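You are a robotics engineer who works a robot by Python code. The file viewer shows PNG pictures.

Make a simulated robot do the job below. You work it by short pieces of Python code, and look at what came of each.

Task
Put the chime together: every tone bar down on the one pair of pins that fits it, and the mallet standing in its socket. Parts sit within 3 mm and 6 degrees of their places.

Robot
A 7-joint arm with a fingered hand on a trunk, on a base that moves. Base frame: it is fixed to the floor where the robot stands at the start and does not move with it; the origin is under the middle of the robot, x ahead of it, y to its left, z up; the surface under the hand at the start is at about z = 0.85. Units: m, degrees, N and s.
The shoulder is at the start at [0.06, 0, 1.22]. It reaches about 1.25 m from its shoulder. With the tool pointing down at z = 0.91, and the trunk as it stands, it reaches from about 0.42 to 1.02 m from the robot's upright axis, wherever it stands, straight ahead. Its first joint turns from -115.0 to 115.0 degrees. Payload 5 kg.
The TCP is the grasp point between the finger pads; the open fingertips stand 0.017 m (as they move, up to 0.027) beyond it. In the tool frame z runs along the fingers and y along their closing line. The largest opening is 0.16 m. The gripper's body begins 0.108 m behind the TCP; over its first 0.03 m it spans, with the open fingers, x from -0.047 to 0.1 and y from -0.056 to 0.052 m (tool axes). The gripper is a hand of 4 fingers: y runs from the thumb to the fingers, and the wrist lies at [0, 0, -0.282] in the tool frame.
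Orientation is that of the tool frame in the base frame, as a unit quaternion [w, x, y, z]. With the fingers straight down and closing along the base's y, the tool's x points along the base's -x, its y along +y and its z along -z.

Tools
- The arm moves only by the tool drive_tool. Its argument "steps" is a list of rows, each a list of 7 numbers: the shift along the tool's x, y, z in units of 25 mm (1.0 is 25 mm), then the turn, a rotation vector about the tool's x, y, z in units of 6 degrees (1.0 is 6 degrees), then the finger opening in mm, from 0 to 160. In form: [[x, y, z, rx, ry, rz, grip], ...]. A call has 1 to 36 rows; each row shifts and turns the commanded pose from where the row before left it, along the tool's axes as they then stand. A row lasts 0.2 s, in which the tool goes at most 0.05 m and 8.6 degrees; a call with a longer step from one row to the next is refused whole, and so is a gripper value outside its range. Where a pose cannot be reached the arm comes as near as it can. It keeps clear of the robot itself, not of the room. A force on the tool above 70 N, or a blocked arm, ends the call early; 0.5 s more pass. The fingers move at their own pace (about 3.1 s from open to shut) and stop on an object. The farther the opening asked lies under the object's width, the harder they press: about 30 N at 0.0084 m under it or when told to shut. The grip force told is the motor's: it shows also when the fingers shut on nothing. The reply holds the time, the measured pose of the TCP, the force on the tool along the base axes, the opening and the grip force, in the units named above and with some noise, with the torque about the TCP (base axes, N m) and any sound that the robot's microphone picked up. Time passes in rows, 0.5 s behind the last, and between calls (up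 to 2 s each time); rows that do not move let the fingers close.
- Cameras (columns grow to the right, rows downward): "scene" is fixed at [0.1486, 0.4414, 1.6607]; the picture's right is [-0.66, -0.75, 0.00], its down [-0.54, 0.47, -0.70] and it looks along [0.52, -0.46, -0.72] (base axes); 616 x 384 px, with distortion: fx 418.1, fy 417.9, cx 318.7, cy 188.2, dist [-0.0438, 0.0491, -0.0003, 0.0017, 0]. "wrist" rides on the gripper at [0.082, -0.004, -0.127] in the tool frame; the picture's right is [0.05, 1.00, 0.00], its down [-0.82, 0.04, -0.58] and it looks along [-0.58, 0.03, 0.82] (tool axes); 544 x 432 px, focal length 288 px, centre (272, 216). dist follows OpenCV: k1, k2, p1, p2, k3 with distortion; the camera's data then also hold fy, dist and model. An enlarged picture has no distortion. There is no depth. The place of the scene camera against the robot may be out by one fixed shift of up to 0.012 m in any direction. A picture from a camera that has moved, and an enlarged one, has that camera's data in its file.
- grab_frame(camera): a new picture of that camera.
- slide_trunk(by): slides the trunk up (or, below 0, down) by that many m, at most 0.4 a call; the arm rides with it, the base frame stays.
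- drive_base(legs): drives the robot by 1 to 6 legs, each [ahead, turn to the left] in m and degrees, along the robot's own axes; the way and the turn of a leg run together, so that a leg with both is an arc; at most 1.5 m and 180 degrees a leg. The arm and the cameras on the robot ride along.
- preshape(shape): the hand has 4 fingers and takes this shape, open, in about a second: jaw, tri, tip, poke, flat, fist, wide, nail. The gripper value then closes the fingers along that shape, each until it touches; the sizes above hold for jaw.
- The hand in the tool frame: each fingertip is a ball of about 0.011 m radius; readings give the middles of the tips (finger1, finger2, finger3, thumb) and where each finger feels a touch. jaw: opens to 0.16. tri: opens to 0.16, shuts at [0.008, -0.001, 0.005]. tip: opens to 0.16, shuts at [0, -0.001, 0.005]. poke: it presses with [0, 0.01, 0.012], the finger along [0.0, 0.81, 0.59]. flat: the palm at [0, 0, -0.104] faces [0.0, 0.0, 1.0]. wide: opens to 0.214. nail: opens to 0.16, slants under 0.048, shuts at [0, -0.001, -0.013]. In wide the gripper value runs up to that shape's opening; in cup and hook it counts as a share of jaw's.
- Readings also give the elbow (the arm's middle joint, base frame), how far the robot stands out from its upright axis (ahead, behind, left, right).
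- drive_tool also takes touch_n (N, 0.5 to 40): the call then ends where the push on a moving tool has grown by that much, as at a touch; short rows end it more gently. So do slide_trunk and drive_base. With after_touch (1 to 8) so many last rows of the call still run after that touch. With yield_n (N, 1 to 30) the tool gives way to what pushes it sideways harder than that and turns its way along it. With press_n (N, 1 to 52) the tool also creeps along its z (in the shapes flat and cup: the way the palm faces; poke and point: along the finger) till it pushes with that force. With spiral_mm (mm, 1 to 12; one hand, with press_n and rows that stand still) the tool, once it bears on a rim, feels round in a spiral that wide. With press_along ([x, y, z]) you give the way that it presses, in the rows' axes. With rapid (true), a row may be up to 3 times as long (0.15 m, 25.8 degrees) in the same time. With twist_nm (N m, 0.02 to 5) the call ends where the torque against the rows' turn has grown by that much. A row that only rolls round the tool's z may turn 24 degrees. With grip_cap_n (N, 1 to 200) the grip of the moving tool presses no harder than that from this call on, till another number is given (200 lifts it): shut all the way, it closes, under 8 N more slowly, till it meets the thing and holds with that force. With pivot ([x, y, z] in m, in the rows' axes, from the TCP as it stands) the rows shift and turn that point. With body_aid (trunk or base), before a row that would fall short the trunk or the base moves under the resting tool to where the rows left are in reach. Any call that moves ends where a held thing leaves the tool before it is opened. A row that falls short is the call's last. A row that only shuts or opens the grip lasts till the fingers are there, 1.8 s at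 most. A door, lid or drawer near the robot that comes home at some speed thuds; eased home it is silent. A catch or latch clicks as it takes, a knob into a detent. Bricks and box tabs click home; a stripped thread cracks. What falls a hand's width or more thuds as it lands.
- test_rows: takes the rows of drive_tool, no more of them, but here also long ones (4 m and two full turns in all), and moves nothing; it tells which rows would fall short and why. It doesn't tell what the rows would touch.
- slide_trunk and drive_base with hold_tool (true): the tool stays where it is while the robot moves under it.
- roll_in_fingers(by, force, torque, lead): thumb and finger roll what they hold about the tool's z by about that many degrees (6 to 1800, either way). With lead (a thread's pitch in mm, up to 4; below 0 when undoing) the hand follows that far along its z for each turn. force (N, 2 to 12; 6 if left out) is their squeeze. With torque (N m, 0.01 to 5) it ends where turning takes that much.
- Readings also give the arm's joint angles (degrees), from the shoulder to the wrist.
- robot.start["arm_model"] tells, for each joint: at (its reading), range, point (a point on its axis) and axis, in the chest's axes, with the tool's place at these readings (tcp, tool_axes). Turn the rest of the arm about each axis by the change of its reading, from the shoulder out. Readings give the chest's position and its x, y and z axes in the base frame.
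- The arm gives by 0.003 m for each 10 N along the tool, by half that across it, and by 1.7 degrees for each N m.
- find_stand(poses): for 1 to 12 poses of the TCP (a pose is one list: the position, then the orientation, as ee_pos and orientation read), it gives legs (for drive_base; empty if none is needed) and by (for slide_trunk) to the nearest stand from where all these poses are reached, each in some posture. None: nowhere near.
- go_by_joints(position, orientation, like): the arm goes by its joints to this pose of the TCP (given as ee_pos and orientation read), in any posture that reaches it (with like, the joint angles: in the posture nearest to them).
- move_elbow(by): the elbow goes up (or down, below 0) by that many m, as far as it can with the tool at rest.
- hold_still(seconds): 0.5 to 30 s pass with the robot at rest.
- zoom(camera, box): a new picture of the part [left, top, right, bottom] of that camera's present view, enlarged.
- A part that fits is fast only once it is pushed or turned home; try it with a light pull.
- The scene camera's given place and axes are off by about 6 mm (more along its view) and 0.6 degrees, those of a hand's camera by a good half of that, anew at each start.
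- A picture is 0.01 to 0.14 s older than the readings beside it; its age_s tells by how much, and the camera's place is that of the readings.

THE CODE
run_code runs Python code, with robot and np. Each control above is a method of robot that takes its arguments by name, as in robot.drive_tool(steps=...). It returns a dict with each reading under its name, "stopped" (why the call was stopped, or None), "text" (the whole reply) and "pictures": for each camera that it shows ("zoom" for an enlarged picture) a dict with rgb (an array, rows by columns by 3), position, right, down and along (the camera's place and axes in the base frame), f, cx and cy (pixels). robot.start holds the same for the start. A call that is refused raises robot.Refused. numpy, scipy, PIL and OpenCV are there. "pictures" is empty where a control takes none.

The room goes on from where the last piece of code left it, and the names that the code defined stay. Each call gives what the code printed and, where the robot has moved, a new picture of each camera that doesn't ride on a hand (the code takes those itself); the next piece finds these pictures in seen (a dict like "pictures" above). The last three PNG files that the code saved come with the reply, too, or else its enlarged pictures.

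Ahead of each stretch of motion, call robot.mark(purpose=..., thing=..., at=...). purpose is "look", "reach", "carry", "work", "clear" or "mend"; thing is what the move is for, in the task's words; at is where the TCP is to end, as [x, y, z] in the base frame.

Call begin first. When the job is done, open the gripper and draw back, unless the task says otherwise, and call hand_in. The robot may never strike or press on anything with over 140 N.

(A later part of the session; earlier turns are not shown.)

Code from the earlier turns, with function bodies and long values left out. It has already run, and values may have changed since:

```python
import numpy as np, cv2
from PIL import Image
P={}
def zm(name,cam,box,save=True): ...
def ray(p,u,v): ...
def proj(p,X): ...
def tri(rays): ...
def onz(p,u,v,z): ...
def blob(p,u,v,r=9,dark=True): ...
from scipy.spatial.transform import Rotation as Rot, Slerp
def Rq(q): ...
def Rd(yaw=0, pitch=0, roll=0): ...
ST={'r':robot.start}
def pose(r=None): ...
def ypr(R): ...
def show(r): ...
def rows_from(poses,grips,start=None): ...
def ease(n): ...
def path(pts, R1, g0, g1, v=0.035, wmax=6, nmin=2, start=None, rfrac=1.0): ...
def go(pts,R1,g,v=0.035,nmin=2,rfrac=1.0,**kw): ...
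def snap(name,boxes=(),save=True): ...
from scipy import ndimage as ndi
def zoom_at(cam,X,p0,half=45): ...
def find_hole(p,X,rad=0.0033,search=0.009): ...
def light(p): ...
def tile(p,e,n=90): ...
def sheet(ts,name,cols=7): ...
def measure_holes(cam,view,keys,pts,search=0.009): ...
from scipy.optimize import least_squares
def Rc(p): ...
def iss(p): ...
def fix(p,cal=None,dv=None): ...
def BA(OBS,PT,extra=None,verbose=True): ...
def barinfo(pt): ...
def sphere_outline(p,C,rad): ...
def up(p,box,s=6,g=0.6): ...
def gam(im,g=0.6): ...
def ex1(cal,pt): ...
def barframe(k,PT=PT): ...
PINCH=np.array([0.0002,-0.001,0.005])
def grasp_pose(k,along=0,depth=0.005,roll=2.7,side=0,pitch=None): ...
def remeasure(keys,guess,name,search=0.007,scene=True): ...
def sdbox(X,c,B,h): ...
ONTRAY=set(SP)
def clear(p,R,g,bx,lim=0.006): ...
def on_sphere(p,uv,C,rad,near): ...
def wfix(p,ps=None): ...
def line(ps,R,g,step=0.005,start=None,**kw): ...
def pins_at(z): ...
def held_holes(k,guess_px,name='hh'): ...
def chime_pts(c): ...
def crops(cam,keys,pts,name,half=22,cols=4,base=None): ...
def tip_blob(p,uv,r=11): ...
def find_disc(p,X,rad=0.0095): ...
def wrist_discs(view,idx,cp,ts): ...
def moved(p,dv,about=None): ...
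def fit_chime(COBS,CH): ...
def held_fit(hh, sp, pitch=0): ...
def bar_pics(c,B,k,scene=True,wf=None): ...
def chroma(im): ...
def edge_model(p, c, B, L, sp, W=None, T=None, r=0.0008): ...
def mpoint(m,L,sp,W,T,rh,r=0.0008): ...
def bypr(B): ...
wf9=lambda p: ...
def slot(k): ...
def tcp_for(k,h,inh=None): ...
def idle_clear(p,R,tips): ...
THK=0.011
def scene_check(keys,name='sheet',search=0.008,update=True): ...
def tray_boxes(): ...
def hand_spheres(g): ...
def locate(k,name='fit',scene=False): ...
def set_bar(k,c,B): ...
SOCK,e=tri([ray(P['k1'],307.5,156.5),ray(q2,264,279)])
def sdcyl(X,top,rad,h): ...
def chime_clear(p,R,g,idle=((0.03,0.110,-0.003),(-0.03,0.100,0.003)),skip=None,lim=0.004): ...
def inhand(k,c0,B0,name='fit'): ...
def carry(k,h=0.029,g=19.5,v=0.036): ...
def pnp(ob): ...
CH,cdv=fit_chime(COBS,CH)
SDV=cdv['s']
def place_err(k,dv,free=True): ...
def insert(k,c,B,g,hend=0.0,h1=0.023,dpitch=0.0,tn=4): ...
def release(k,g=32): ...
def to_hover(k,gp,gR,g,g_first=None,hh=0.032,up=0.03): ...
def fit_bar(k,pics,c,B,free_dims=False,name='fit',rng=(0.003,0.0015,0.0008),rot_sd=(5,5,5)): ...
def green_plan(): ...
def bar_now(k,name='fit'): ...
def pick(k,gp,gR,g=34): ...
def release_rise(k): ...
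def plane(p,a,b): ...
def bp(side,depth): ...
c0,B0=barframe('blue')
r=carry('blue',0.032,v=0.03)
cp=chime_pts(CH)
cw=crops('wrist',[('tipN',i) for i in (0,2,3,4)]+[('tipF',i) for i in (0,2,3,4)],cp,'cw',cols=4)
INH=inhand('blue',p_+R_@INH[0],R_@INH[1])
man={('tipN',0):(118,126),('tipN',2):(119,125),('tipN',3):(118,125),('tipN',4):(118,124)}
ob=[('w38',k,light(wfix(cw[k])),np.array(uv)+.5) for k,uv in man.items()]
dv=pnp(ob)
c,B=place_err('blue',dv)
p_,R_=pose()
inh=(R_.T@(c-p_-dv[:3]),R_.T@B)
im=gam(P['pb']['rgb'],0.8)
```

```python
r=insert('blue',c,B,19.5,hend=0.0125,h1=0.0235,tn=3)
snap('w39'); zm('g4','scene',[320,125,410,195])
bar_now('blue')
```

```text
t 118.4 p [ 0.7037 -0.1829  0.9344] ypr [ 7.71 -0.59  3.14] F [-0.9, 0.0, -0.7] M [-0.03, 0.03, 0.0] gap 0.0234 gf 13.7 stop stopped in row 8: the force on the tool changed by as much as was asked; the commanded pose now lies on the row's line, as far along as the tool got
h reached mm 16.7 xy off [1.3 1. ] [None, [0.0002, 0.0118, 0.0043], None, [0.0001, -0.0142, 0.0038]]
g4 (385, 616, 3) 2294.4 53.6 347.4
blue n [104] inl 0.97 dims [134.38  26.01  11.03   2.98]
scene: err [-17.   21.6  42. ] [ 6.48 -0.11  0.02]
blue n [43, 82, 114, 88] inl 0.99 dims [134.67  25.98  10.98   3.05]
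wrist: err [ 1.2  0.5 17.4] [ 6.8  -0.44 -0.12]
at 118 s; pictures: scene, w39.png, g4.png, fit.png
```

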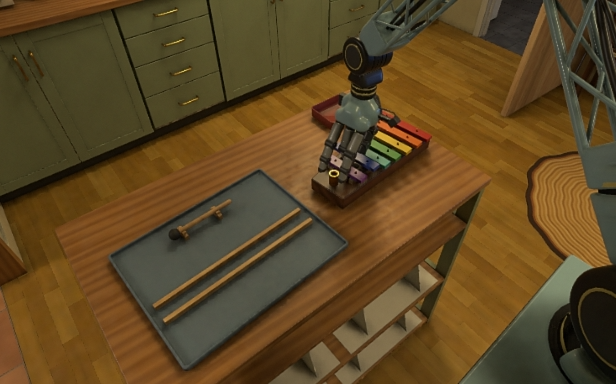

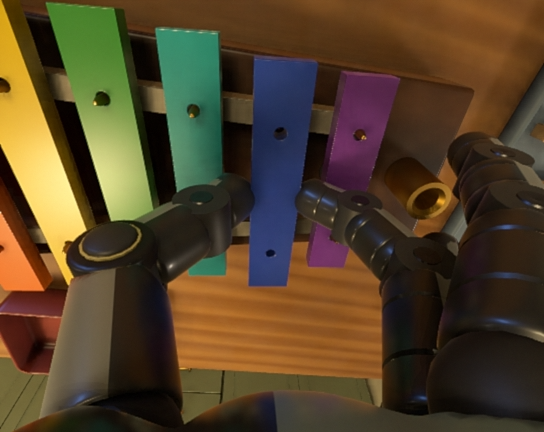

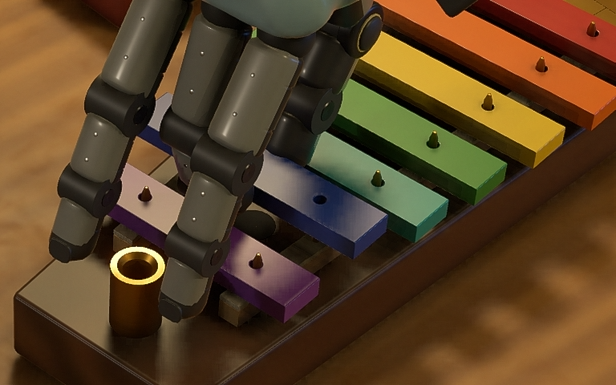

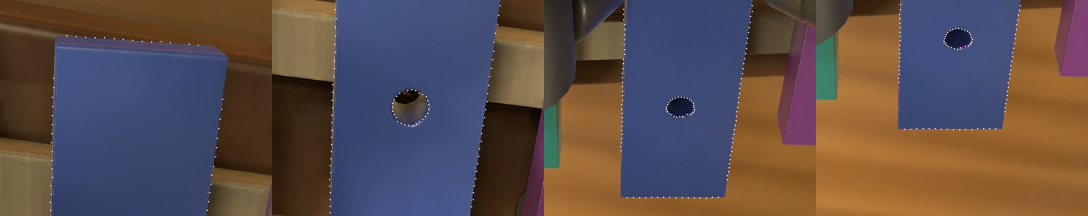

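```python
cw=crops('wrist',[('tipN',i) for i in (0,2,3)]+[('tipF',i) for i in (0,)],cp,'cw',cols=4)
```

```text
at 118 s; pictures: cw.png
```

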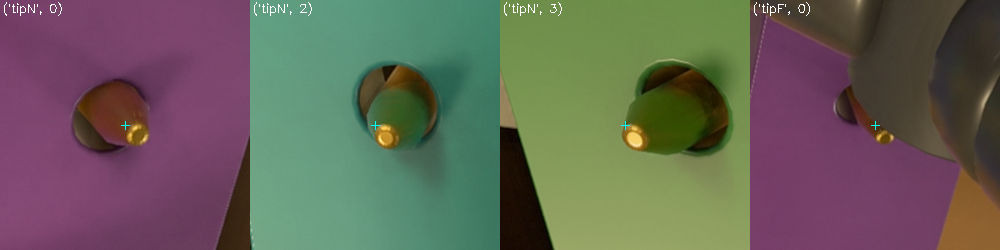

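```python
man={('tipN',0):(137,135),('tipN',2):(136,137),('tipN',3):(135,138),('tipF',0):(134,137)}
ob=[('w39',k,light(wfix(cw[k])),np.array(uv)+.5) for k,uv in man.items()]
dv=pnp(ob)
c,B=place_err('blue',dv)
```

```text
pnp [-0.27 -0.79 -0.72] [-0.05  0.1  -0.04] res [1.1 0.2 0.3 1.3]
blue n [44, 83, 115, 88] inl 0.99 dims [134.68  25.98  10.99   3.05]
ypr [ 6.75 -0.55 -0.13] err [ 0.7 -0.5 16.5] slot yaw 6.45
blue n [43, 83, 114, 87, 109] inl 0.97 dims [134.68  26.01  11.39   3.04]
ypr [ 6.72 -0.37 -0.41] err [ 0.8 -0.4 16.3] slot yaw 6.45
at 118 s; pictures: fit.png
```

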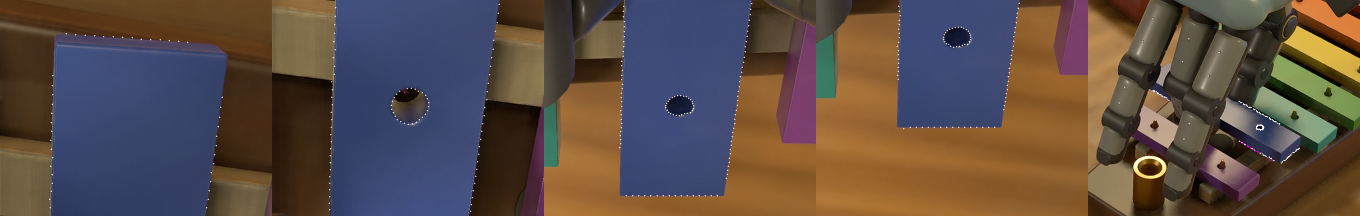

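```python
p_,R_=pose()
r=line([p_+[-0.0008,0.0003,-0.001],p_+[-0.0008,0.0003,-0.0032]],R_,19.5,step=0.0015,touch_n=6); print(r.get('touch'))
bar_now('blue')
```

```text
t 119.1 p [ 0.7023 -0.1823  0.9323] ypr [ 7.59 -0.6   3.03] F [0.0, 0.5, 3.3] M [-0.09, -0.01, -0.03] gap 0.0235 gf 13.8 stop None
[None, [-0.0002, 0.0122, 0.0056], None, [0.0004, -0.018, 0.0063]]
blue n [101] inl 0.98 dims [134.39  26.01  10.99   3.  ]
scene: err [-18.3  23.7  41.5] [ 5.96  0.24 -0.19]
blue n [38, 82, 115, 88] inl 0.98 dims [134.66  25.99  10.99   3.05]
wrist: err [-0.2  1.  15.3] [ 6.36  0.07 -0.48]
at 119 s; pictures: scene, fit.png
```

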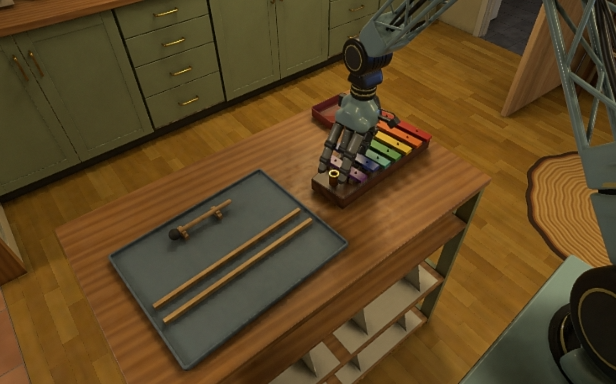

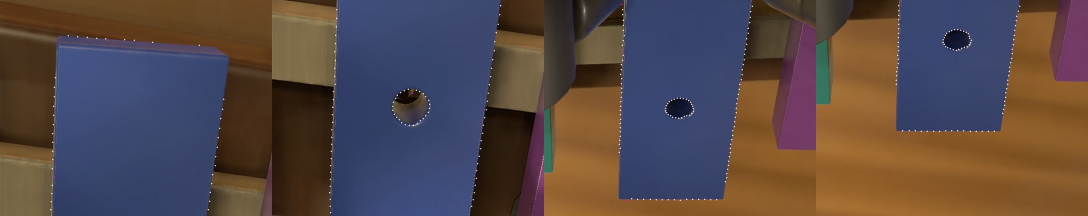

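```python
r=release_rise('blue')
zm('g4','scene',[320,125,410,195])
P['m3']=fix(zm('m3','scene',[160,192,240,246]))
```

```text
t 122.0 p [ 0.7028 -0.1828  0.9454] ypr [ 7.71 -0.59  3.14] F [0.6, 0.3, -0.3] M [0.03, 0.0, -0.02] gap 0.034 gf 0.1 stop None
[[0.0298, 0.1085, -0.0022], [0.0, 0.0258, 0.0062], [-0.0308, 0.1106, -0.0041], [0.0003, -0.0321, 0.0046]] None
blue n [32, 87, 117, 90] inl 0.98 dims [134.52  25.99  11.     3.09]
err [1.5 0.6 1. ] [ 6.55 -0.19 -0.28]
g4 (385, 616, 3) 2294.4 53.6 347.4
m3 (385, 616, 3) 2955.9 1152.3 -27.0
at 122 s; pictures: scene, fit.png, g4.png, m3.png
```

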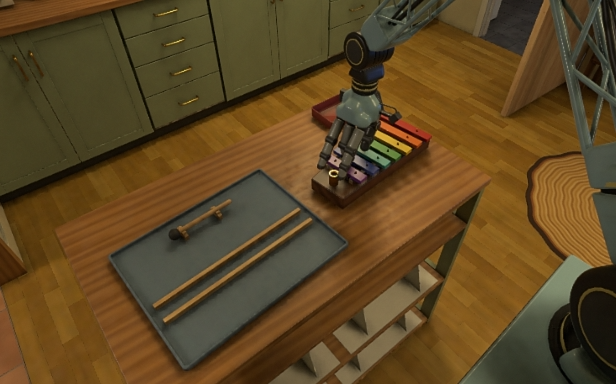

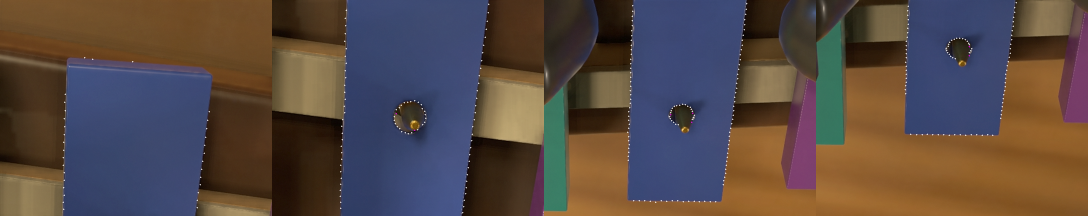

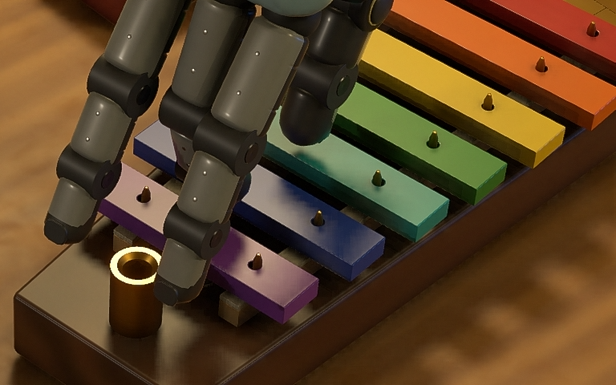

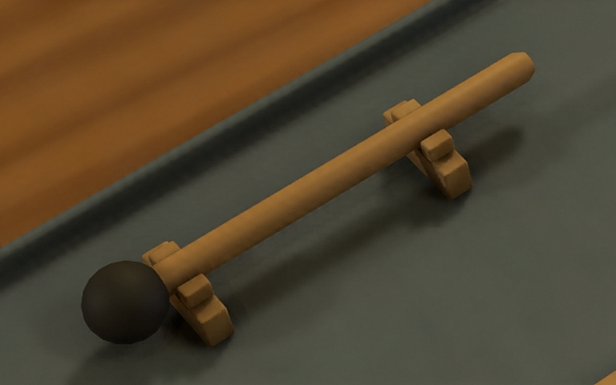

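```python
HEAD,e=tri([ray(P['m3'],125.5,302.5),ray(P['m1'],370,245.5)]); print('head',HEAD.round(4),e,'r',97/P['m1']['f']*((HEAD-P['m1']['position'])@P['m1']['along']))
o1,n1=plane(P['m3'],(200,256),(500,78)); o2,n2=plane(P['m2'],(70,279),(540,265))
AX=[]
for y in (0.16,0.28):
    xz=np.linalg.solve(np.array([n1[[0,2]],n2[[0,2]]]),[n1@o1-n1[1]*y,n2@o2-n2[1]*y]); AX.append(np.array([xz[0],y,xz[1]]))
print(AX); u=(AX[1]-AX[0])/np.linalg.norm(AX[1]-AX[0]); print('yaw',np.degrees(np.arctan2(u[0],u[1])),'slope',np.degrees(np.arcsin(u[2])))
zz=HEAD[2]
END=onz(P['m3'],531,60,zz); print('end',END.round(4),'len to head centre',np.linalg.norm(END-HEAD))
print('handle dia',86/P['m2']['f']*((AX[0]*0.6+AX[1]*0.4-P['m2']['position'])@P['m2']['along']))
print('rests',onz(P['m1'],240,185,zz).round(4),onz(P['m1'],207,185,zz).round(4),onz(P['m1'],275,185,zz).round(4),onz(P['m2'],283,215,zz).round(4),onz(P['m2'],357,215,zz).round(4))
print('rest tops',tri([ray(P['m3'],196,287),ray(P['m1'],240,200)]),tri([ray(P['m3'],436,140),ray(P['m2'],319,220)]))
S2,e=tri([ray(P['k1'],307.5,156.5),ray(P['k3'],313,299)]); print(S2,e,SOCK)
```

```text
head [0.8264 0.29   0.8779] [np.float64(0.0008457378298023098), np.float64(0.0008457378298023053)] r 0.014099633811475342
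[array([0.78329406, 0.16      , 0.93126481]), array([0.77803295, 0.28      , 0.93409577])]
yaw -2.510390973964591 slope 1.3501375085078975
end [0.8298 0.1293 0.8779] len to head centre 0.16078552411570207
handle dia 0.00820227808679946
rests [0.8162 0.2689 0.8779] [0.8162 0.2641 0.8779] [0.8163 0.274  0.8779] [0.8205 0.1703 0.8779] [0.8206 0.1801 0.8779]
rest tops (array([0.81774084, 0.26916161, 0.87750964]), [np.float64(0.0011688235633911036), np.float64(0.0011688235633909984)]) (array([0.8192137 , 0.17521672, 0.87933748]), [np.float64(0.000786296011247657), np.float64(0.0007862960112479074)])
[ 0.69231499 -0.09744326  0.92804441] [np.float64(5.699217546162078e-05), np.float64(5.699217546152944e-05)] [ 0.69256706 -0.09775283  0.92761121]
at 122 s; pictures: none, as the robot has not moved
```

```python
SOCK=(S2+SOCK)/2
def mallet_grasp(HEAD,END,a=22,back=0.050,roll=2):
    u=(HEAD-END)/np.linalg.norm(HEAD-END); y=np.cross(u,[0,0,1]); y/=np.linalg.norm(y); n=np.cross(y,u)
    s,c=np.sin(np.radians(a)),np.cos(np.radians(a))
    R=np.stack([c*u-s*n,y,-s*u-c*n],1)@Rot.from_euler('x',-roll,degrees=True).as_matrix()
    return HEAD-u*back-R@PINCH,R
gp,gR=mallet_grasp(HEAD,END); print(gp.round(4),gR.round(3),np.linalg.det(gR))
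p_,R_=pose(); hov=gp-gR[:,2]*0.04
def rel(po,start=None): return rows_from(po,[24]*len(po),start)
for yaw in (0,-30,-60):
    Rf=Rot.from_euler('z',yaw,degrees=True).as_matrix()@Rot.from_euler('x',90,degrees=True).as_matrix()@gR
    pf=SOCK+[0,0,0.111+0.02]
    t=robot.test_rows(steps=rel([(p_+[0,0,0.06],R_),(hov+[0,0,0.06],gR),(gp,gR),(gp+[0,0,0.07],gR),(pf+[0,0,0.04],Rf),(pf,Rf),(pf-[0,0,0.055],Rf)]))
    print(yaw,Rf[:,2].round(2),t['text'])
```

```text
[0.8282 0.2417 0.8827] [[-0.019  0.999  0.043]
 [ 0.927  0.034 -0.374]
 [-0.375  0.032 -0.927]] 1.0000000000000007
0 [ 0.04  0.93 -0.37] every row is in reach
fingertips at the last pose, as now bent (base frame): [[0.799, -0.092, 1.037], [0.718, -0.093, 1.003], [0.803, -0.117, 0.982], [0.66, -0.092, 1.001]]
-30 [ 0.5   0.78 -0.37] every row is in reach
fingertips at the last pose, as now bent (base frame): [[0.788, -0.146, 1.037], [0.717, -0.107, 1.003], [0.779, -0.17, 0.982], [0.668, -0.077, 1.001]]
-60 [ 0.82  0.43 -0.37] every row is in reach
fingertips at the last pose, as now bent (base frame): [[0.751, -0.188, 1.037], [0.709, -0.118, 1.003], [0.732, -0.204, 0.982], [0.681, -0.067, 1.001]]
at 122 s; pictures: scene
```

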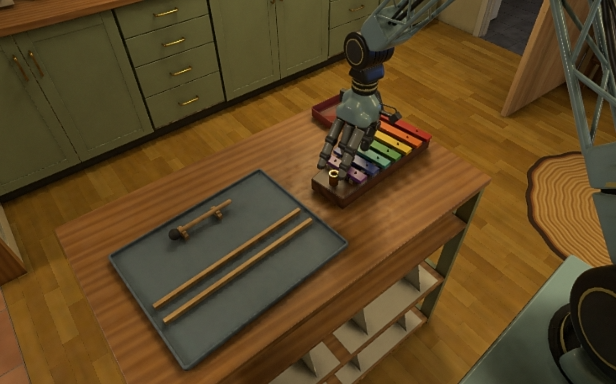

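```python
p_,R_=pose()
po,gr=path([p_+[0,0,0.02]],R_,34,34,v=0.015)
a=po[-1][0]
po2,gr2=path([a+[0,0,0.08],np.r_[(a+0.6*(hov-a))[:2],1.04],hov-gR[:,2]*0.06,hov],gR,24,24,v=0.03,wmax=6,start=po[-1],rfrac=0.9)
robot.mark(purpose='reach',thing='mallet',at=gp.tolist())
r=robot.drive_tool(steps=rows_from(po+po2,gr+gr2)); ST['r']=r; show(r); print(hov.round(4),r['text'])
snap('w40'); P['g6']=moved(fix(zm('g6','scene',[320,100,440,200])),SDV)
```

```text
t 126.7 p [0.8282 0.2582 0.9199] ypr [-88.72  22.19   1.9 ] F [0.7, 0.7, 0.3] M [-0.01, -0.01, -0.01] gap 0.0242 gf 0.0 stop None
[0.8265 0.2567 0.9197] time_s: 126.7
ee_pos: [0.8282, 0.2582, 0.9199]
orientation: [0.149, 0.684, 0.704, -0.123]
contact_force: [0.7, 0.7, 0.3]
moment: [-0.01, -0.01, -0.01]
finger_gap: 0.0242
gripper_force: 0.0
shape: tip
fingertips: [[0.0299, 0.1231, -0.0131], [-0.0003, 0.0219, 0.0067], [-0.0306, 0.1247, -0.0153], [0.0001, -0.0251, 0.0036]]
joint angles: [-34.5, 60.8, -16.5, 69.0, -7.8, 59.0, 28.2]
elbow: [0.4417, 0.2486, 1.4263]
joints allow a turn about the tool's z of: [170.0, -220.0]
trunk travel left (down, up): [-0.575, 0.415]
robot x, y, heading: [0.0028, -0.0032, -0.0]
stands out: [0.968, 0.31, 0.429, 0.35]
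chest position: [0.0004, 0.0002, 1.2199]
chest axes: [[1.0, 0.0001, 0.0], [-0.0001, 1.0, -0.0002], [0.0, 0.0002, 1.0]]
g6 (385, 616, 3) 1603.5 72.2 339.6
at 127 s; pictures: scene, w40.png, g6.png
```

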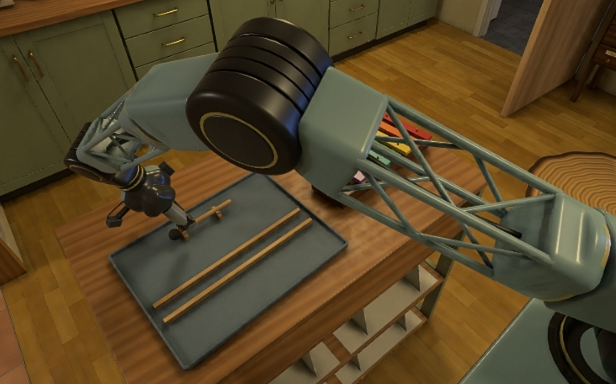

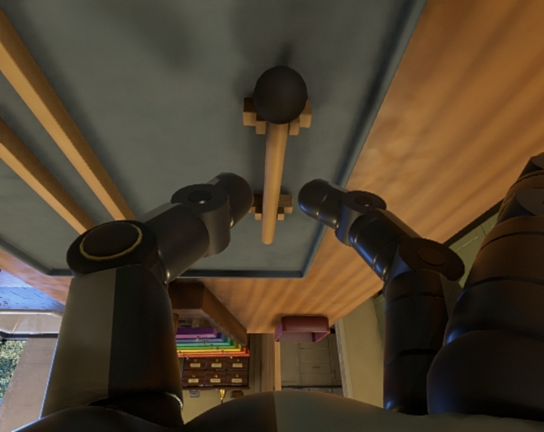

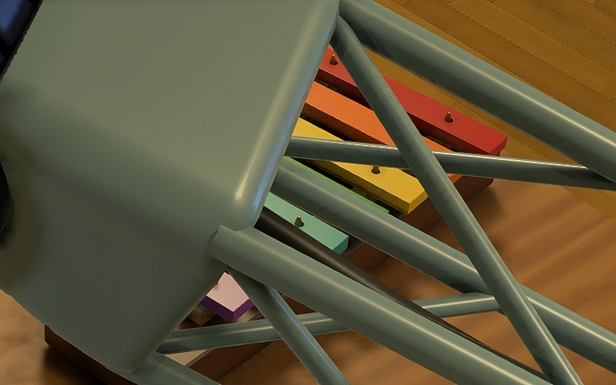

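```python
P['n1']=wfix(zm('n1','wrist',[225,55,335,142],save=False)); P['n2']=wfix(zm('n2','wrist',[220,170,320,250],save=False)); P['n3']=fix(zm('n3','scene',[160,192,240,246],save=False))
for n in ('n1','n2','n3'):
    im=gam(P[n]['rgb'],0.75)
    for x in sphere_outline(P[n],HEAD,0.014): cv2.circle(im,(int(x[0]),int(x[1])),1,(0,255,0),-1)
    for t in np.linspace(0,1,17):
        x=proj(P[n],HEAD+(END-HEAD)*t)[0]; cv2.circle(im,(int(x[0]),int(x[1])),1,(255,0,0),-1)
    Image.fromarray(im).save(n+'.png')
```

```text
n1 (432, 544, 3) 1424.0 232.4 797.1
n2 (432, 544, 3) 1554.9 282.8 248.4
n3 (385, 616, 3) 2955.9 1152.3 -27.0
at 127 s; pictures: n1.png, n2.png, n3.png
```

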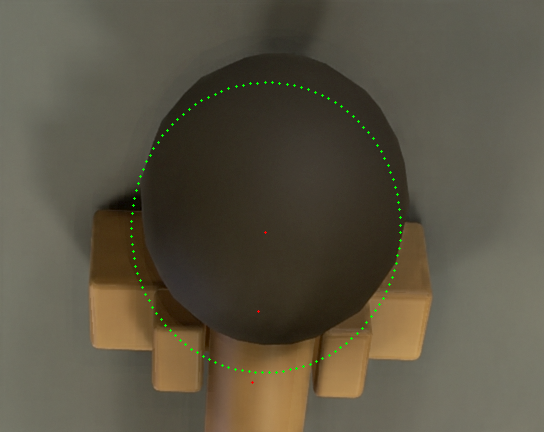

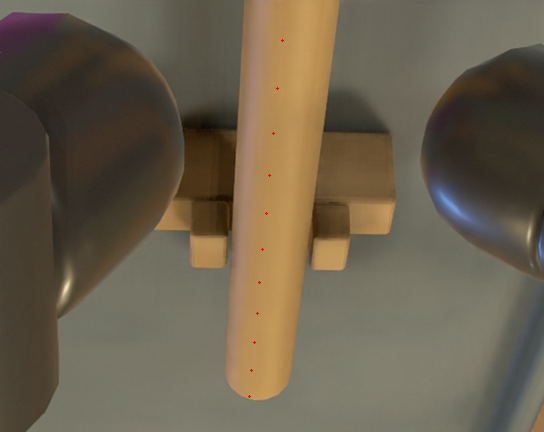

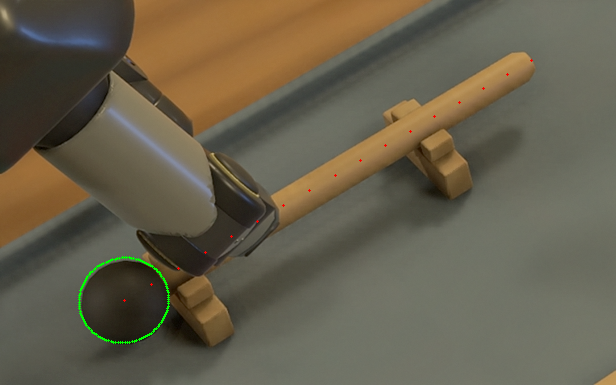

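```python
def fit_head(p,X0,r=0.014):
    g=chroma(p['rgb']); X=X0.copy()
    for rg in (0.004,0.0015,0.0007):
        c=proj(p,X)[0]; s=p['f']/((X-p['position'])@p['along']); D=[]
        for q in sphere_outline(p,X,r)[::2]:
            n=(q-c)/np.linalg.norm(q-c); ss=np.arange(-rg*s-1,rg*s+1,0.33); xy=q-0.5+ss[:,None]*n
            if xy.min()<1 or xy[:,0].max()>g.shape[1]-2 or xy[:,1].max()>g.shape[0]-2: continue
            pr=np.stack([ndi.map_coordinates(g[...,i],[xy[:,1],xy[:,0]],order=1) for i in range(3)],1); gr=np.linalg.norm(np.gradient(pr,axis=0),axis=1); i=gr.argmax()
            if 1<i<len(ss)-2: D.append(ray(p,*(q+ss[i]*n))[1])
        D=np.array(D)
        def f(x):
            d=x-p['position']; L=np.linalg.norm(d); return (np.arccos(np.clip(D@d/L,-1,1))-np.arcsin(r/L))*L/0.0001
        s_=least_squares(f,X,loss='cauchy',x_scale=0.001); X=s_.x
    return X,np.mean(np.abs(s_.fun)<2),len(D)
Xw,inl,n=fit_head(P['n1'],HEAD+[0.0008,0.0015,-0.0023]); print(Xw.round(4),inl,n)
Xm,inl,n=fit_head(P['m1'],HEAD); print(Xm.round(4),inl,n)
rays=[ray(P['m3'],125.5,302.5),ray(P['m1'],*proj(P['m1'],Xm)[0]),ray(P['n1'],*proj(P['n1'],Xw)[0])]
H3,e=tri(rays); print(H3.round(4),np.round(e,4))
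H2,e=tri(rays[1:]); print(H2.round(4),np.round(e,4))
```

```text
[0.8272 0.2911 0.8747] 0.95 60
[0.8308 0.2916 0.8739] 0.8983050847457628 59
[0.8278 0.2904 0.8755] [0.0008 0.0012 0.0012]
[0.828  0.2909 0.8757] [0.0011 0.0011]
at 127 s; pictures: none, as the robot has not moved
```

```python
HEAD=np.array([0.8273,0.291,0.875]); E1=onz(P['n2'],258,380,0.875); E2=onz(P['m3'],531,60,0.875); print(E1.round(4),E2.round(4),onz(P['n2'],291,5,0.875).round(4))
END=np.array([E1[0],E2[1],0.875]); MLEN=np.linalg.norm(HEAD-END); print(MLEN)
gp,gR=mallet_grasp(HEAD,END)
r=line([gp-gR[:,2]*0.018,gp],gR,24,touch_n=5); print(gp.round(4),r['fingertips'],r.get('touch'))
snap('w41')
P['n1']=wfix(zoom_at('wrist',HEAD,wfix(P['w41']),55)); Xw,inl,n=fit_head(P['n1'],HEAD); p_,R_=pose()
u=(HEAD-END)/MLEN; print(Xw.round(4),inl,'handle point in tool',(R_.T@(Xw-u*0.05-p_)).round(4))
```

```text
[0.8313 0.1301 0.875 ] [0.8323 0.1281 0.875 ] [0.8286 0.2333 0.875 ]
0.16292286440374193
t 129.2 p [0.8282 0.2401 0.8778] ypr [-88.84  21.86   2.08] F [0.0, -0.2, 0.2] M [-0.02, -0.01, 0.03] gap 0.0242 gf 0.0 stop None
[0.8293 0.2427 0.8797] [[0.0299, 0.1231, -0.0131], [-0.0003, 0.0219, 0.0067], [-0.0306, 0.1247, -0.0153], [0.0001, -0.0251, 0.0036]] None
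[0.8279 0.2896 0.874 ] 0.9666666666666667 handle point in tool [0.001  0.0008 0.0037]
at 129 s; pictures: scene, w41.png
```

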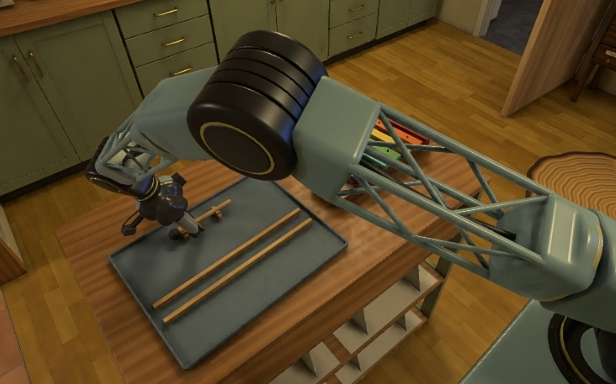

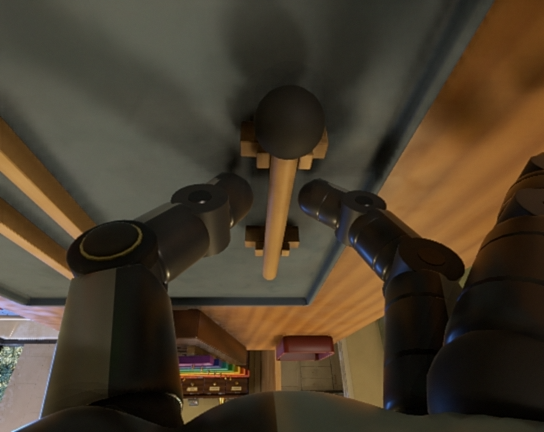

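```python
r=robot.drive_tool(steps=[[0,0.07,0,0,0,0,16],[0,0,0,0,0,0,5.5]]); ST['r']=r; show(r); print(r['fingertips'],r.get('touch'))
snap('w42')
P['n1']=wfix(zoom_at('wrist',HEAD,wfix(P['w42']),55)); Xw,inl,n=fit_head(P['n1'],Xw); p_,R_=pose()
print(Xw.round(4),inl,'handle point in tool',(R_.T@(Xw-u*0.05-p_)).round(4))
```

```text
t 130.8 p [0.8311 0.2404 0.8779] ypr [-88.84  21.86   2.08] F [-1.2, -0.3, 0.7] M [-0.01, 0.0, -0.03] gap 0.0115 gf 22.1 stop None
[[0.0297, 0.105, -0.0005], [-0.0001, 0.014, 0.005], [-0.0303, 0.1124, -0.0051], [-0.0004, -0.0149, 0.0028]] [None, [0.0, 0.0057, 0.0042], None, [-0.0002, -0.0051, 0.0025]]
[0.8295 0.2897 0.8753] 0.95 handle point in tool [ 0.0004 -0.0005  0.0027]
at 131 s; pictures: scene, w42.png
```

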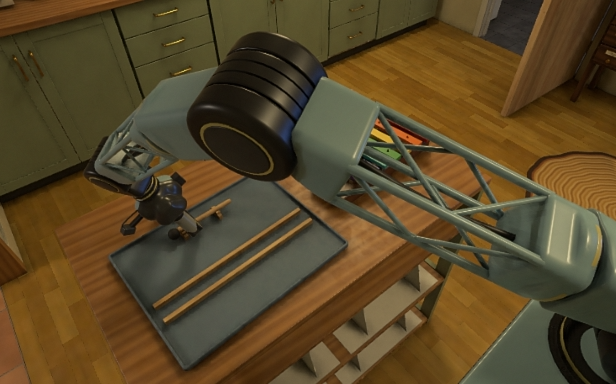

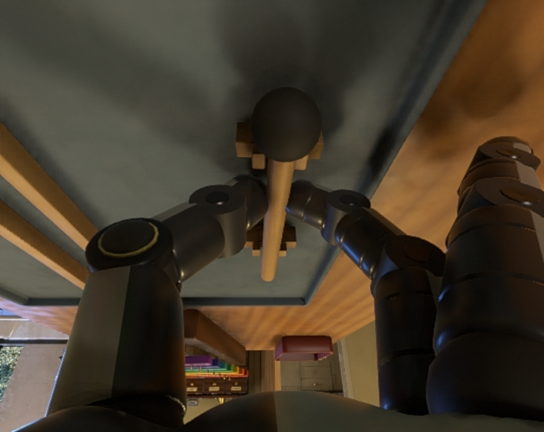

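```python
p_,R_=pose()
MU=R_.T@u; MH=R_.T@(Xw-p_); ME=MH-MU*MLEN; print(MU,MH,ME)
def align(R,ut):
    a=R@ut; v=np.cross(a,[0,0,1]); ang=np.arctan2(np.linalg.norm(v),a[2]); return Rot.from_rotvec(v/np.linalg.norm(v)*ang).as_matrix()@R
Rf=Rot.from_euler('z',-25,degrees=True).as_matrix()@align(R_,MU)
pf=SOCK+[0,0,0.022]-Rf@ME
po,gr=path([p_+[0,0,0.028]],R_,0,0,v=0.012); a=po[-1][0]
po2,gr2=path([a+[0,0,0.12],np.r_[(a+0.45*(pf-a))[:2],1.13],pf+[0,0,0.07],pf],Rf,0,0,v=0.025,wmax=5.5,start=po[-1],rfrac=0.9)
print(len(po+po2),'lowest handle end',[ (q+S@ME).round(3).tolist() for q,S in (po2[::3])])
rows=rows_from(po+po2,[5.5]*len(po+po2)); t=robot.test_rows(steps=rows); print(t['text'])
assert 'every row is in reach' in t['text']
robot.mark(purpose='carry',thing='mallet',at=(pf-[0,0,0.054]).tolist())
r=robot.drive_tool(steps=rows); ST['r']=r; show(r); print(pf.round(4),r['text'])
snap('w43'); P['g7']=moved(fix(zm('g7','scene',[270,85,420,200])),SDV)
```

```text
[ 0.92808213  0.00961345 -0.37225144] [ 4.67772549e-02 -3.39658688e-05 -1.59411535e-02] [-0.10442854 -0.00160022  0.04470712]
23 lowest handle end [[0.832, 0.126, 0.911], [0.821, 0.113, 0.942], [0.797, 0.078, 0.971], [0.766, 0.03, 0.988], [0.735, -0.018, 0.995], [0.71, -0.059, 0.99], [0.694, -0.095, 0.963]]
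every row is in reach
fingertips at the last pose, as now bent (base frame): [[0.791, -0.135, 1.094], [0.706, -0.102, 1.064], [0.786, -0.162, 1.04], [0.679, -0.091, 1.064]]
t 135.9 p [ 0.6916 -0.1019  1.0641] ypr [-113.99  -67.95    1.37] F [0.0, -0.2, -0.8] M [0.04, 0.01, -0.05] gap 0.011 gf 20.6 stop None
[ 0.6918 -0.1002  1.0634] time_s: 135.9
ee_pos: [0.6916, -0.1019, 1.0641]
orientation: [-0.296, 0.699, 0.446, 0.474]
contact_force: [0.0, -0.2, -0.8]
moment: [0.04, 0.01, -0.05]
finger_gap: 0.011
gripper_force: 20.6
shape: tip
fingertips: [[0.0296, 0.0937, 0.0042], [-0.0004, 0.0128, 0.0049], [-0.0302, 0.0935, 0.0042], [-0.0004, -0.0149, 0.0028]]
touch: [-, [-0.0004, 0.0065, 0.0036], -, [0.0008, -0.0053, 0.0025]]
joint angles: [40.9, 42.9, 10.1, 110.1, 68.7, 68.3, -60.1]
elbow: [0.3433, -0.2353, 1.5575]
joints allow a turn about the tool's z of: [230.0, -210.0]
trunk travel left (down, up): [-0.575, 0.415]
robot x, y, heading: [0.0028, -0.0032, -0.0]
stands out: [0.799, 0.31, 0.35, 0.397]
chest position: [0.0003, -0.0002, 1.2203]
chest axes: [[1.0, 0.0, 0.0001], [0.0, 1.0, 0.0001], [-0.0001, -0.0001, 1.0]]
g7 (385, 616, 3) 1394.7 220.0 345.4
at 136 s; pictures: scene, w43.png, g7.png
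```

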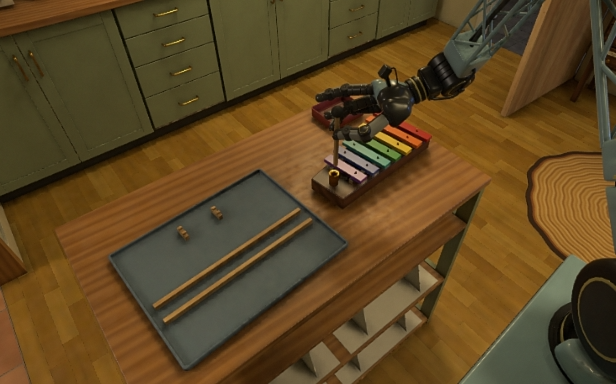

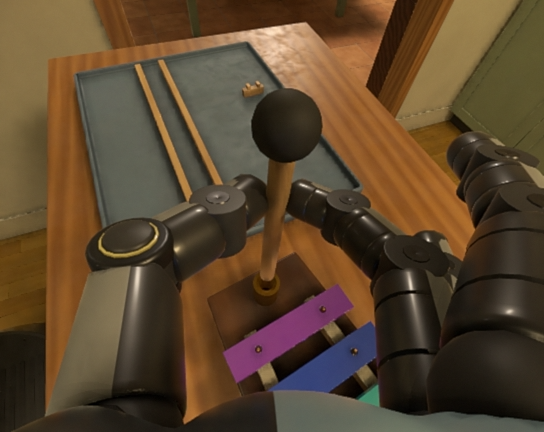

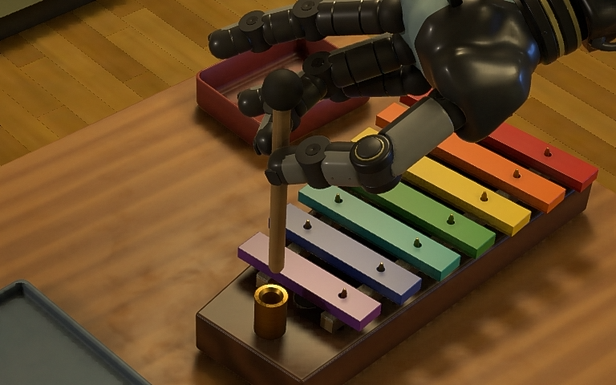

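```python
p_,R_=pose(); Hh=p_+R_@MH; Ee=p_+R_@ME; print(Hh.round(4),Ee.round(4),SOCK.round(4))
P['q1']=wfix(zm('q1','wrist',[222,240,312,312],save=False)); P['q2']=moved(fix(zm('q2','scene',[300,105,375,195],save=False)),SDV); P['q3']=moved(fix(zm('q3','scene',[312,152,360,188],save=False)),SDV)
t=np.linspace(0,2*np.pi,40)
for n in ('q1','q2','q3'):
    im=gam(P[n]['rgb'],0.7)
    for x in sphere_outline(P[n],Hh,0.014)[::3]: cv2.circle(im,(int(x[0]),int(x[1])),1,(0,255,0),-1)
    for x in proj(P[n],SOCK+0.0127*np.stack([np.cos(t),np.sin(t),0*t],1)): cv2.circle(im,(int(x[0]),int(x[1])),1,(0,255,255),-1)
    for s in np.linspace(0,1,17):
        x=proj(P[n],Hh+(Ee-Hh)*s)[0]; cv2.circle(im,(int(x[0]),int(x[1])),1,(255,0,0),-1)
    Image.fromarray(im).save(n+'.png'); print(n,proj(P[n],Ee),proj(P[n],SOCK))
```

```text
[ 0.6924 -0.0992  1.1134] [ 0.692  -0.0996  0.9505] [ 0.6924 -0.0976  0.9278]
q1 (432, 544, 3) 1727.7 302.0 -144.0
q2 (385, 616, 3) 1783.5 227.6 355.7
q3 (385, 616, 3) 4465.0 123.1 386.7
q1 [[277.06293218 219.68237709]] [[268.09002133 259.51122983]]
q2 [[297.8186236  262.73180967]] [[293.53240043 292.08752482]]
q3 [[298.89262931 153.95373153]] [[288.16205099 227.44589197]]
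at 136 s; pictures: q1.png, q2.png, q3.png
```

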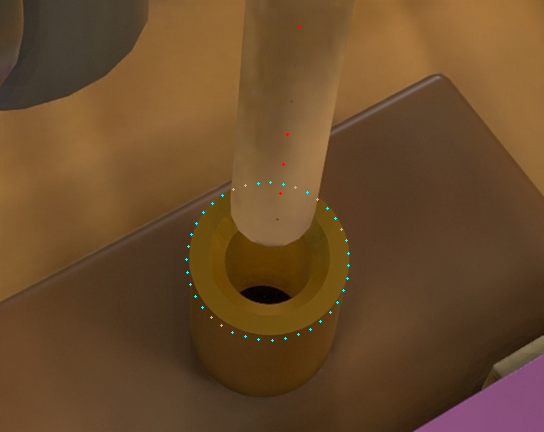

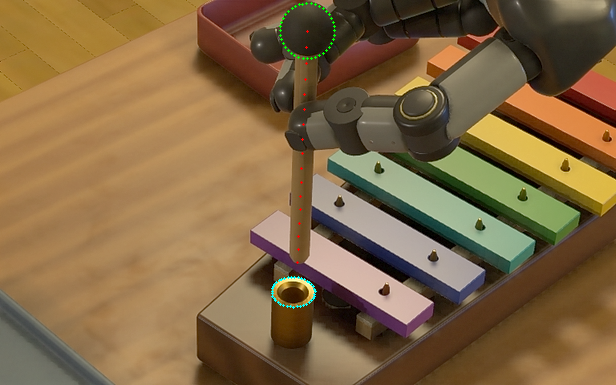

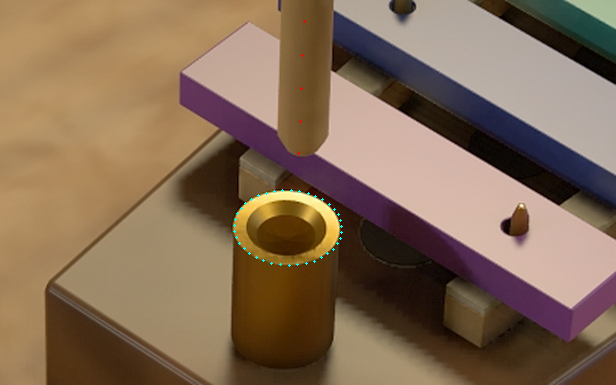

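```python
p_,R_=pose(); a=p_+[0.0013,0.0019,-0.012]; b=a+[0,0,-0.051]
robot.mark(purpose='carry',thing='mallet',at=(b+[0,0,0.004]).tolist())
r=line([a,b],R_,5.5,step=0.004,touch_n=4); print(b.round(4),r['fingertips'],r.get('touch'))
p_,R_=pose(); print('foot',(p_+R_@ME).round(4))
snap('w44'); P['q2']=moved(fix(zm('q2','scene',[295,115,385,200])),SDV)
```

```text
t 140.1 p [ 0.6926 -0.0976  1.0037] ypr [-113.88  -67.84    1.38] F [-0.8, 0.6, 2.3] M [-0.04, -0.02, 0.02] gap 0.011 gf 20.2 stop stopped in row 17: the force on the tool changed by as much as was asked; the commanded pose now lies on the row's line, as far along as the tool got
[ 0.6929 -0.1     1.0011] [[0.0296, 0.0937, 0.0042], [-0.0002, 0.0142, 0.0052], [-0.0302, 0.0935, 0.0042], [-0.0004, -0.0149, 0.0028]] [None, [0.0001, 0.0059, 0.0041], None, [-0.0003, -0.005, 0.0031]]
foot [ 0.6929 -0.0955  0.8901]
q2 (385, 616, 3) 1889.5 211.6 331.5
at 140 s; pictures: scene, w44.png, q2.png
```

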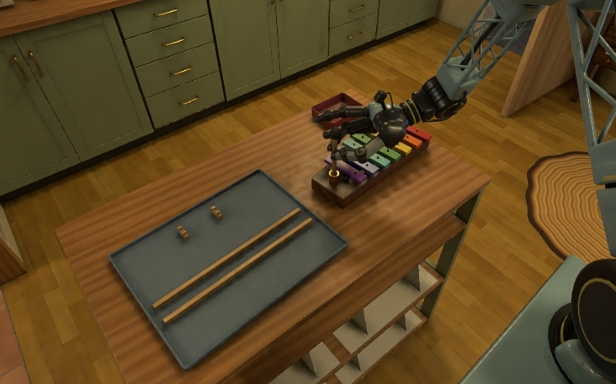

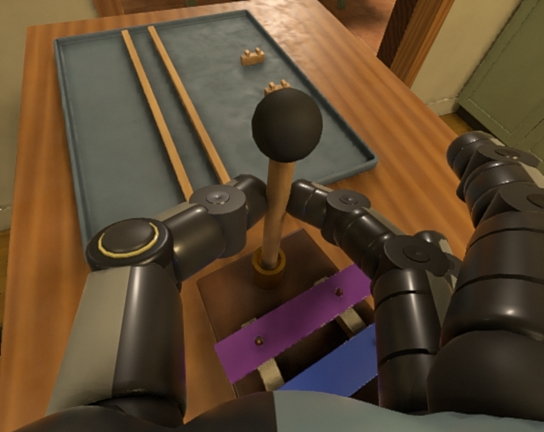

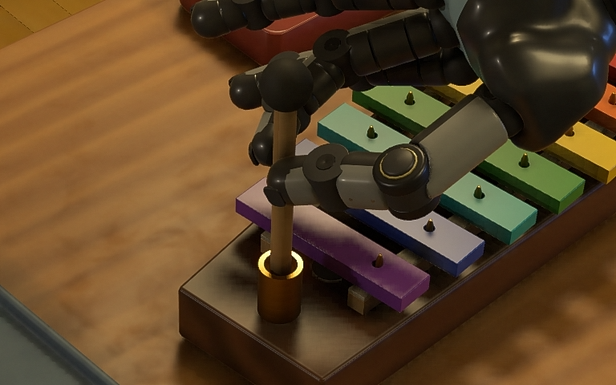

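```python
p_,R_=pose(); end=p_-R_[:,2]*0.11+[0,0,0.12]
robot.mark(purpose='clear',thing='mallet',at=end.tolist())
r=robot.drive_tool(steps=[[0,0,0,0,0,0,45]]); ST['r']=r; show(r); print(r.get('touch'))
p_,R_=pose()
po,gr=path([p_-R_[:,2]*0.04],R_,0,0,v=0.015); a=po[-1][0]
po2,gr2=path([a-R_[:,2]*0.06,end],R_,0,0,v=0.03,start=po[-1])
rows=rows_from(po+po2,[80]*len(po+po2)); t=robot.test_rows(steps=rows); print(t['text'])
r=robot.drive_tool(steps=rows); ST['r']=r; show(r)
snap('w45'); P['z9']=moved(fix(zm('z9','scene',[300,100,440,210])),SDV)
```

```text
t 141.7 p [ 0.6927 -0.0976  1.0034] ypr [-113.88  -67.84    1.38] F [-0.5, -0.6, 0.3] M [0.02, 0.02, 0.02] gap 0.0444 gf 0.0 stop None
None
every row is in reach
fingertips at the last pose, as now bent (base frame): [[0.76, -0.245, 1.199], [0.681, -0.199, 1.163], [0.75, -0.266, 1.144], [0.619, -0.172, 1.163]]
t 144.0 p [ 0.6492 -0.1913  1.1663] ypr [-113.76  -67.98    1.73] F [-0.1, 0.1, 1.4] M [0.02, 0.02, 0.03] gap 0.0792 gf 0.0 stop None
z9 (385, 616, 3) 1457.6 128.5 308.7
at 144 s; pictures: scene, w45.png, z9.png
```

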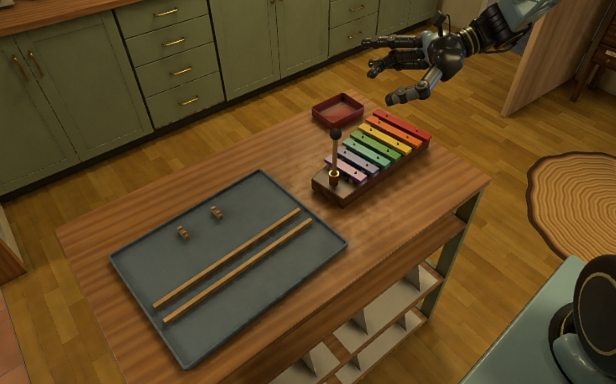

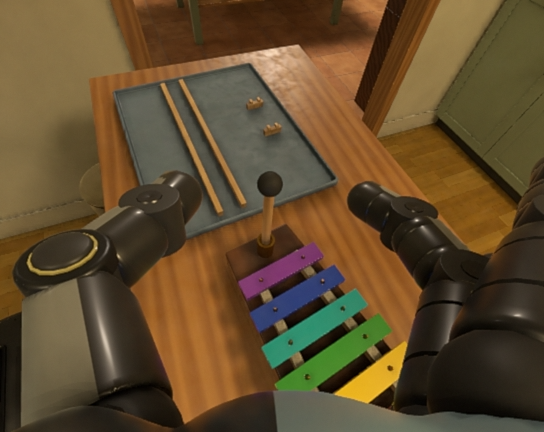

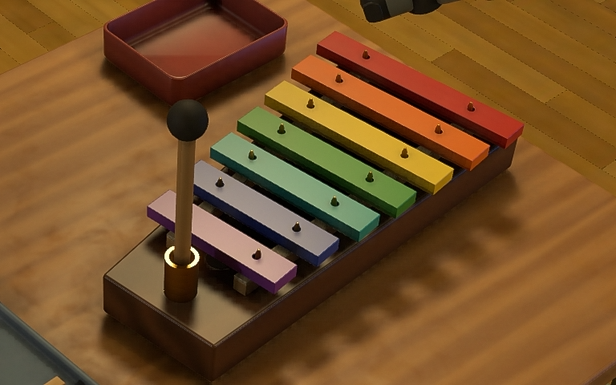

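```python
cp=chime_pts(CH); b=moved(fix(robot.grab_frame(camera='scene')['pictures']['scene']),SDV); ts=[]
t=np.linspace(0,2*np.pi,16,endpoint=False)
for n in 'FN':
    for i in range(7):
        X=cp[('base'+n,i)]+[0,0,0.0023+THK]; p=moved(fix(zoom_at('scene',X,b,45)),SDV); u,v=proj(p,X)[0]
        q=up(p,[int(u)-22,int(v)-26,int(u)+22,int(v)+18],s=4); im=gam(q['rgb'],0.75)
        for x in proj(q,X+0.0031*np.stack([np.cos(t),np.sin(t),0*t],1)): cv2.circle(im,(int(x[0]),int(x[1])),1,(255,255,255),-1)
        ts.append(im)
sheet(ts,'final_pins',7)
H0=SOCK.copy(); H0[2]=0.893+MLEN
ps=moved(fix(zoom_at('scene',H0,b,45)),SDV); pw=wfix(zoom_at('wrist',H0,wfix(P['w45']),45))
Xs,i1,_=fit_head(ps,onz(P['z9'],188,120,H0[2])); Xw2,i2,_=fit_head(pw,onz(wfix(P['w45']),270,184,H0[2]))
Hf,e=tri([ray(ps,*proj(ps,Xs)[0]),ray(pw,*proj(pw,Xw2)[0])]); d=Hf-SOCK
print('head',Hf.round(4),np.round(e,4),i1,i2,'lean deg',np.degrees(np.arctan2(np.linalg.norm(d[:2]),d[2]+0.017)).round(1),'foot z',(Hf[2]-MLEN).round(4),'base top',CH[6].round(4))
```

```text
head [ 0.6927 -0.0968  1.0533] [0.0002 0.0002] 0.8333333333333334 0.9833333333333333 lean deg 0.3 foot z 0.8904 base top 0.893
at 144 s; pictures: final_pins.png
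```

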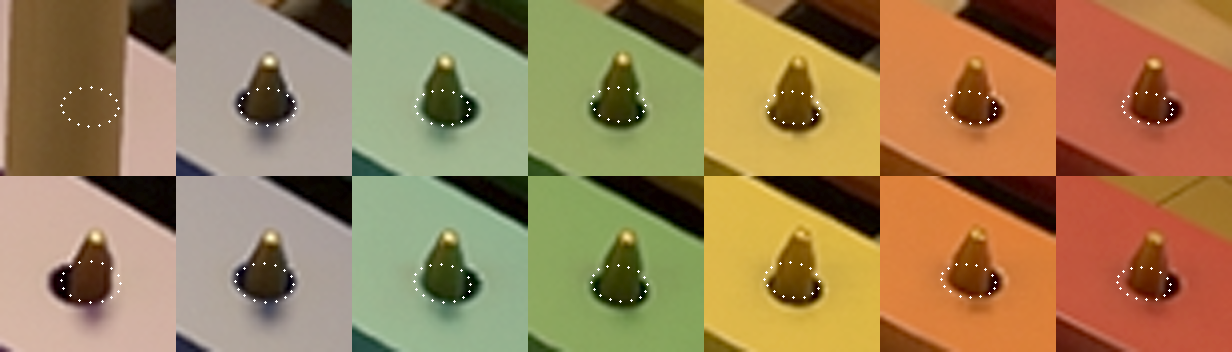

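Request:
hand_in()

```text
Handed in.
```

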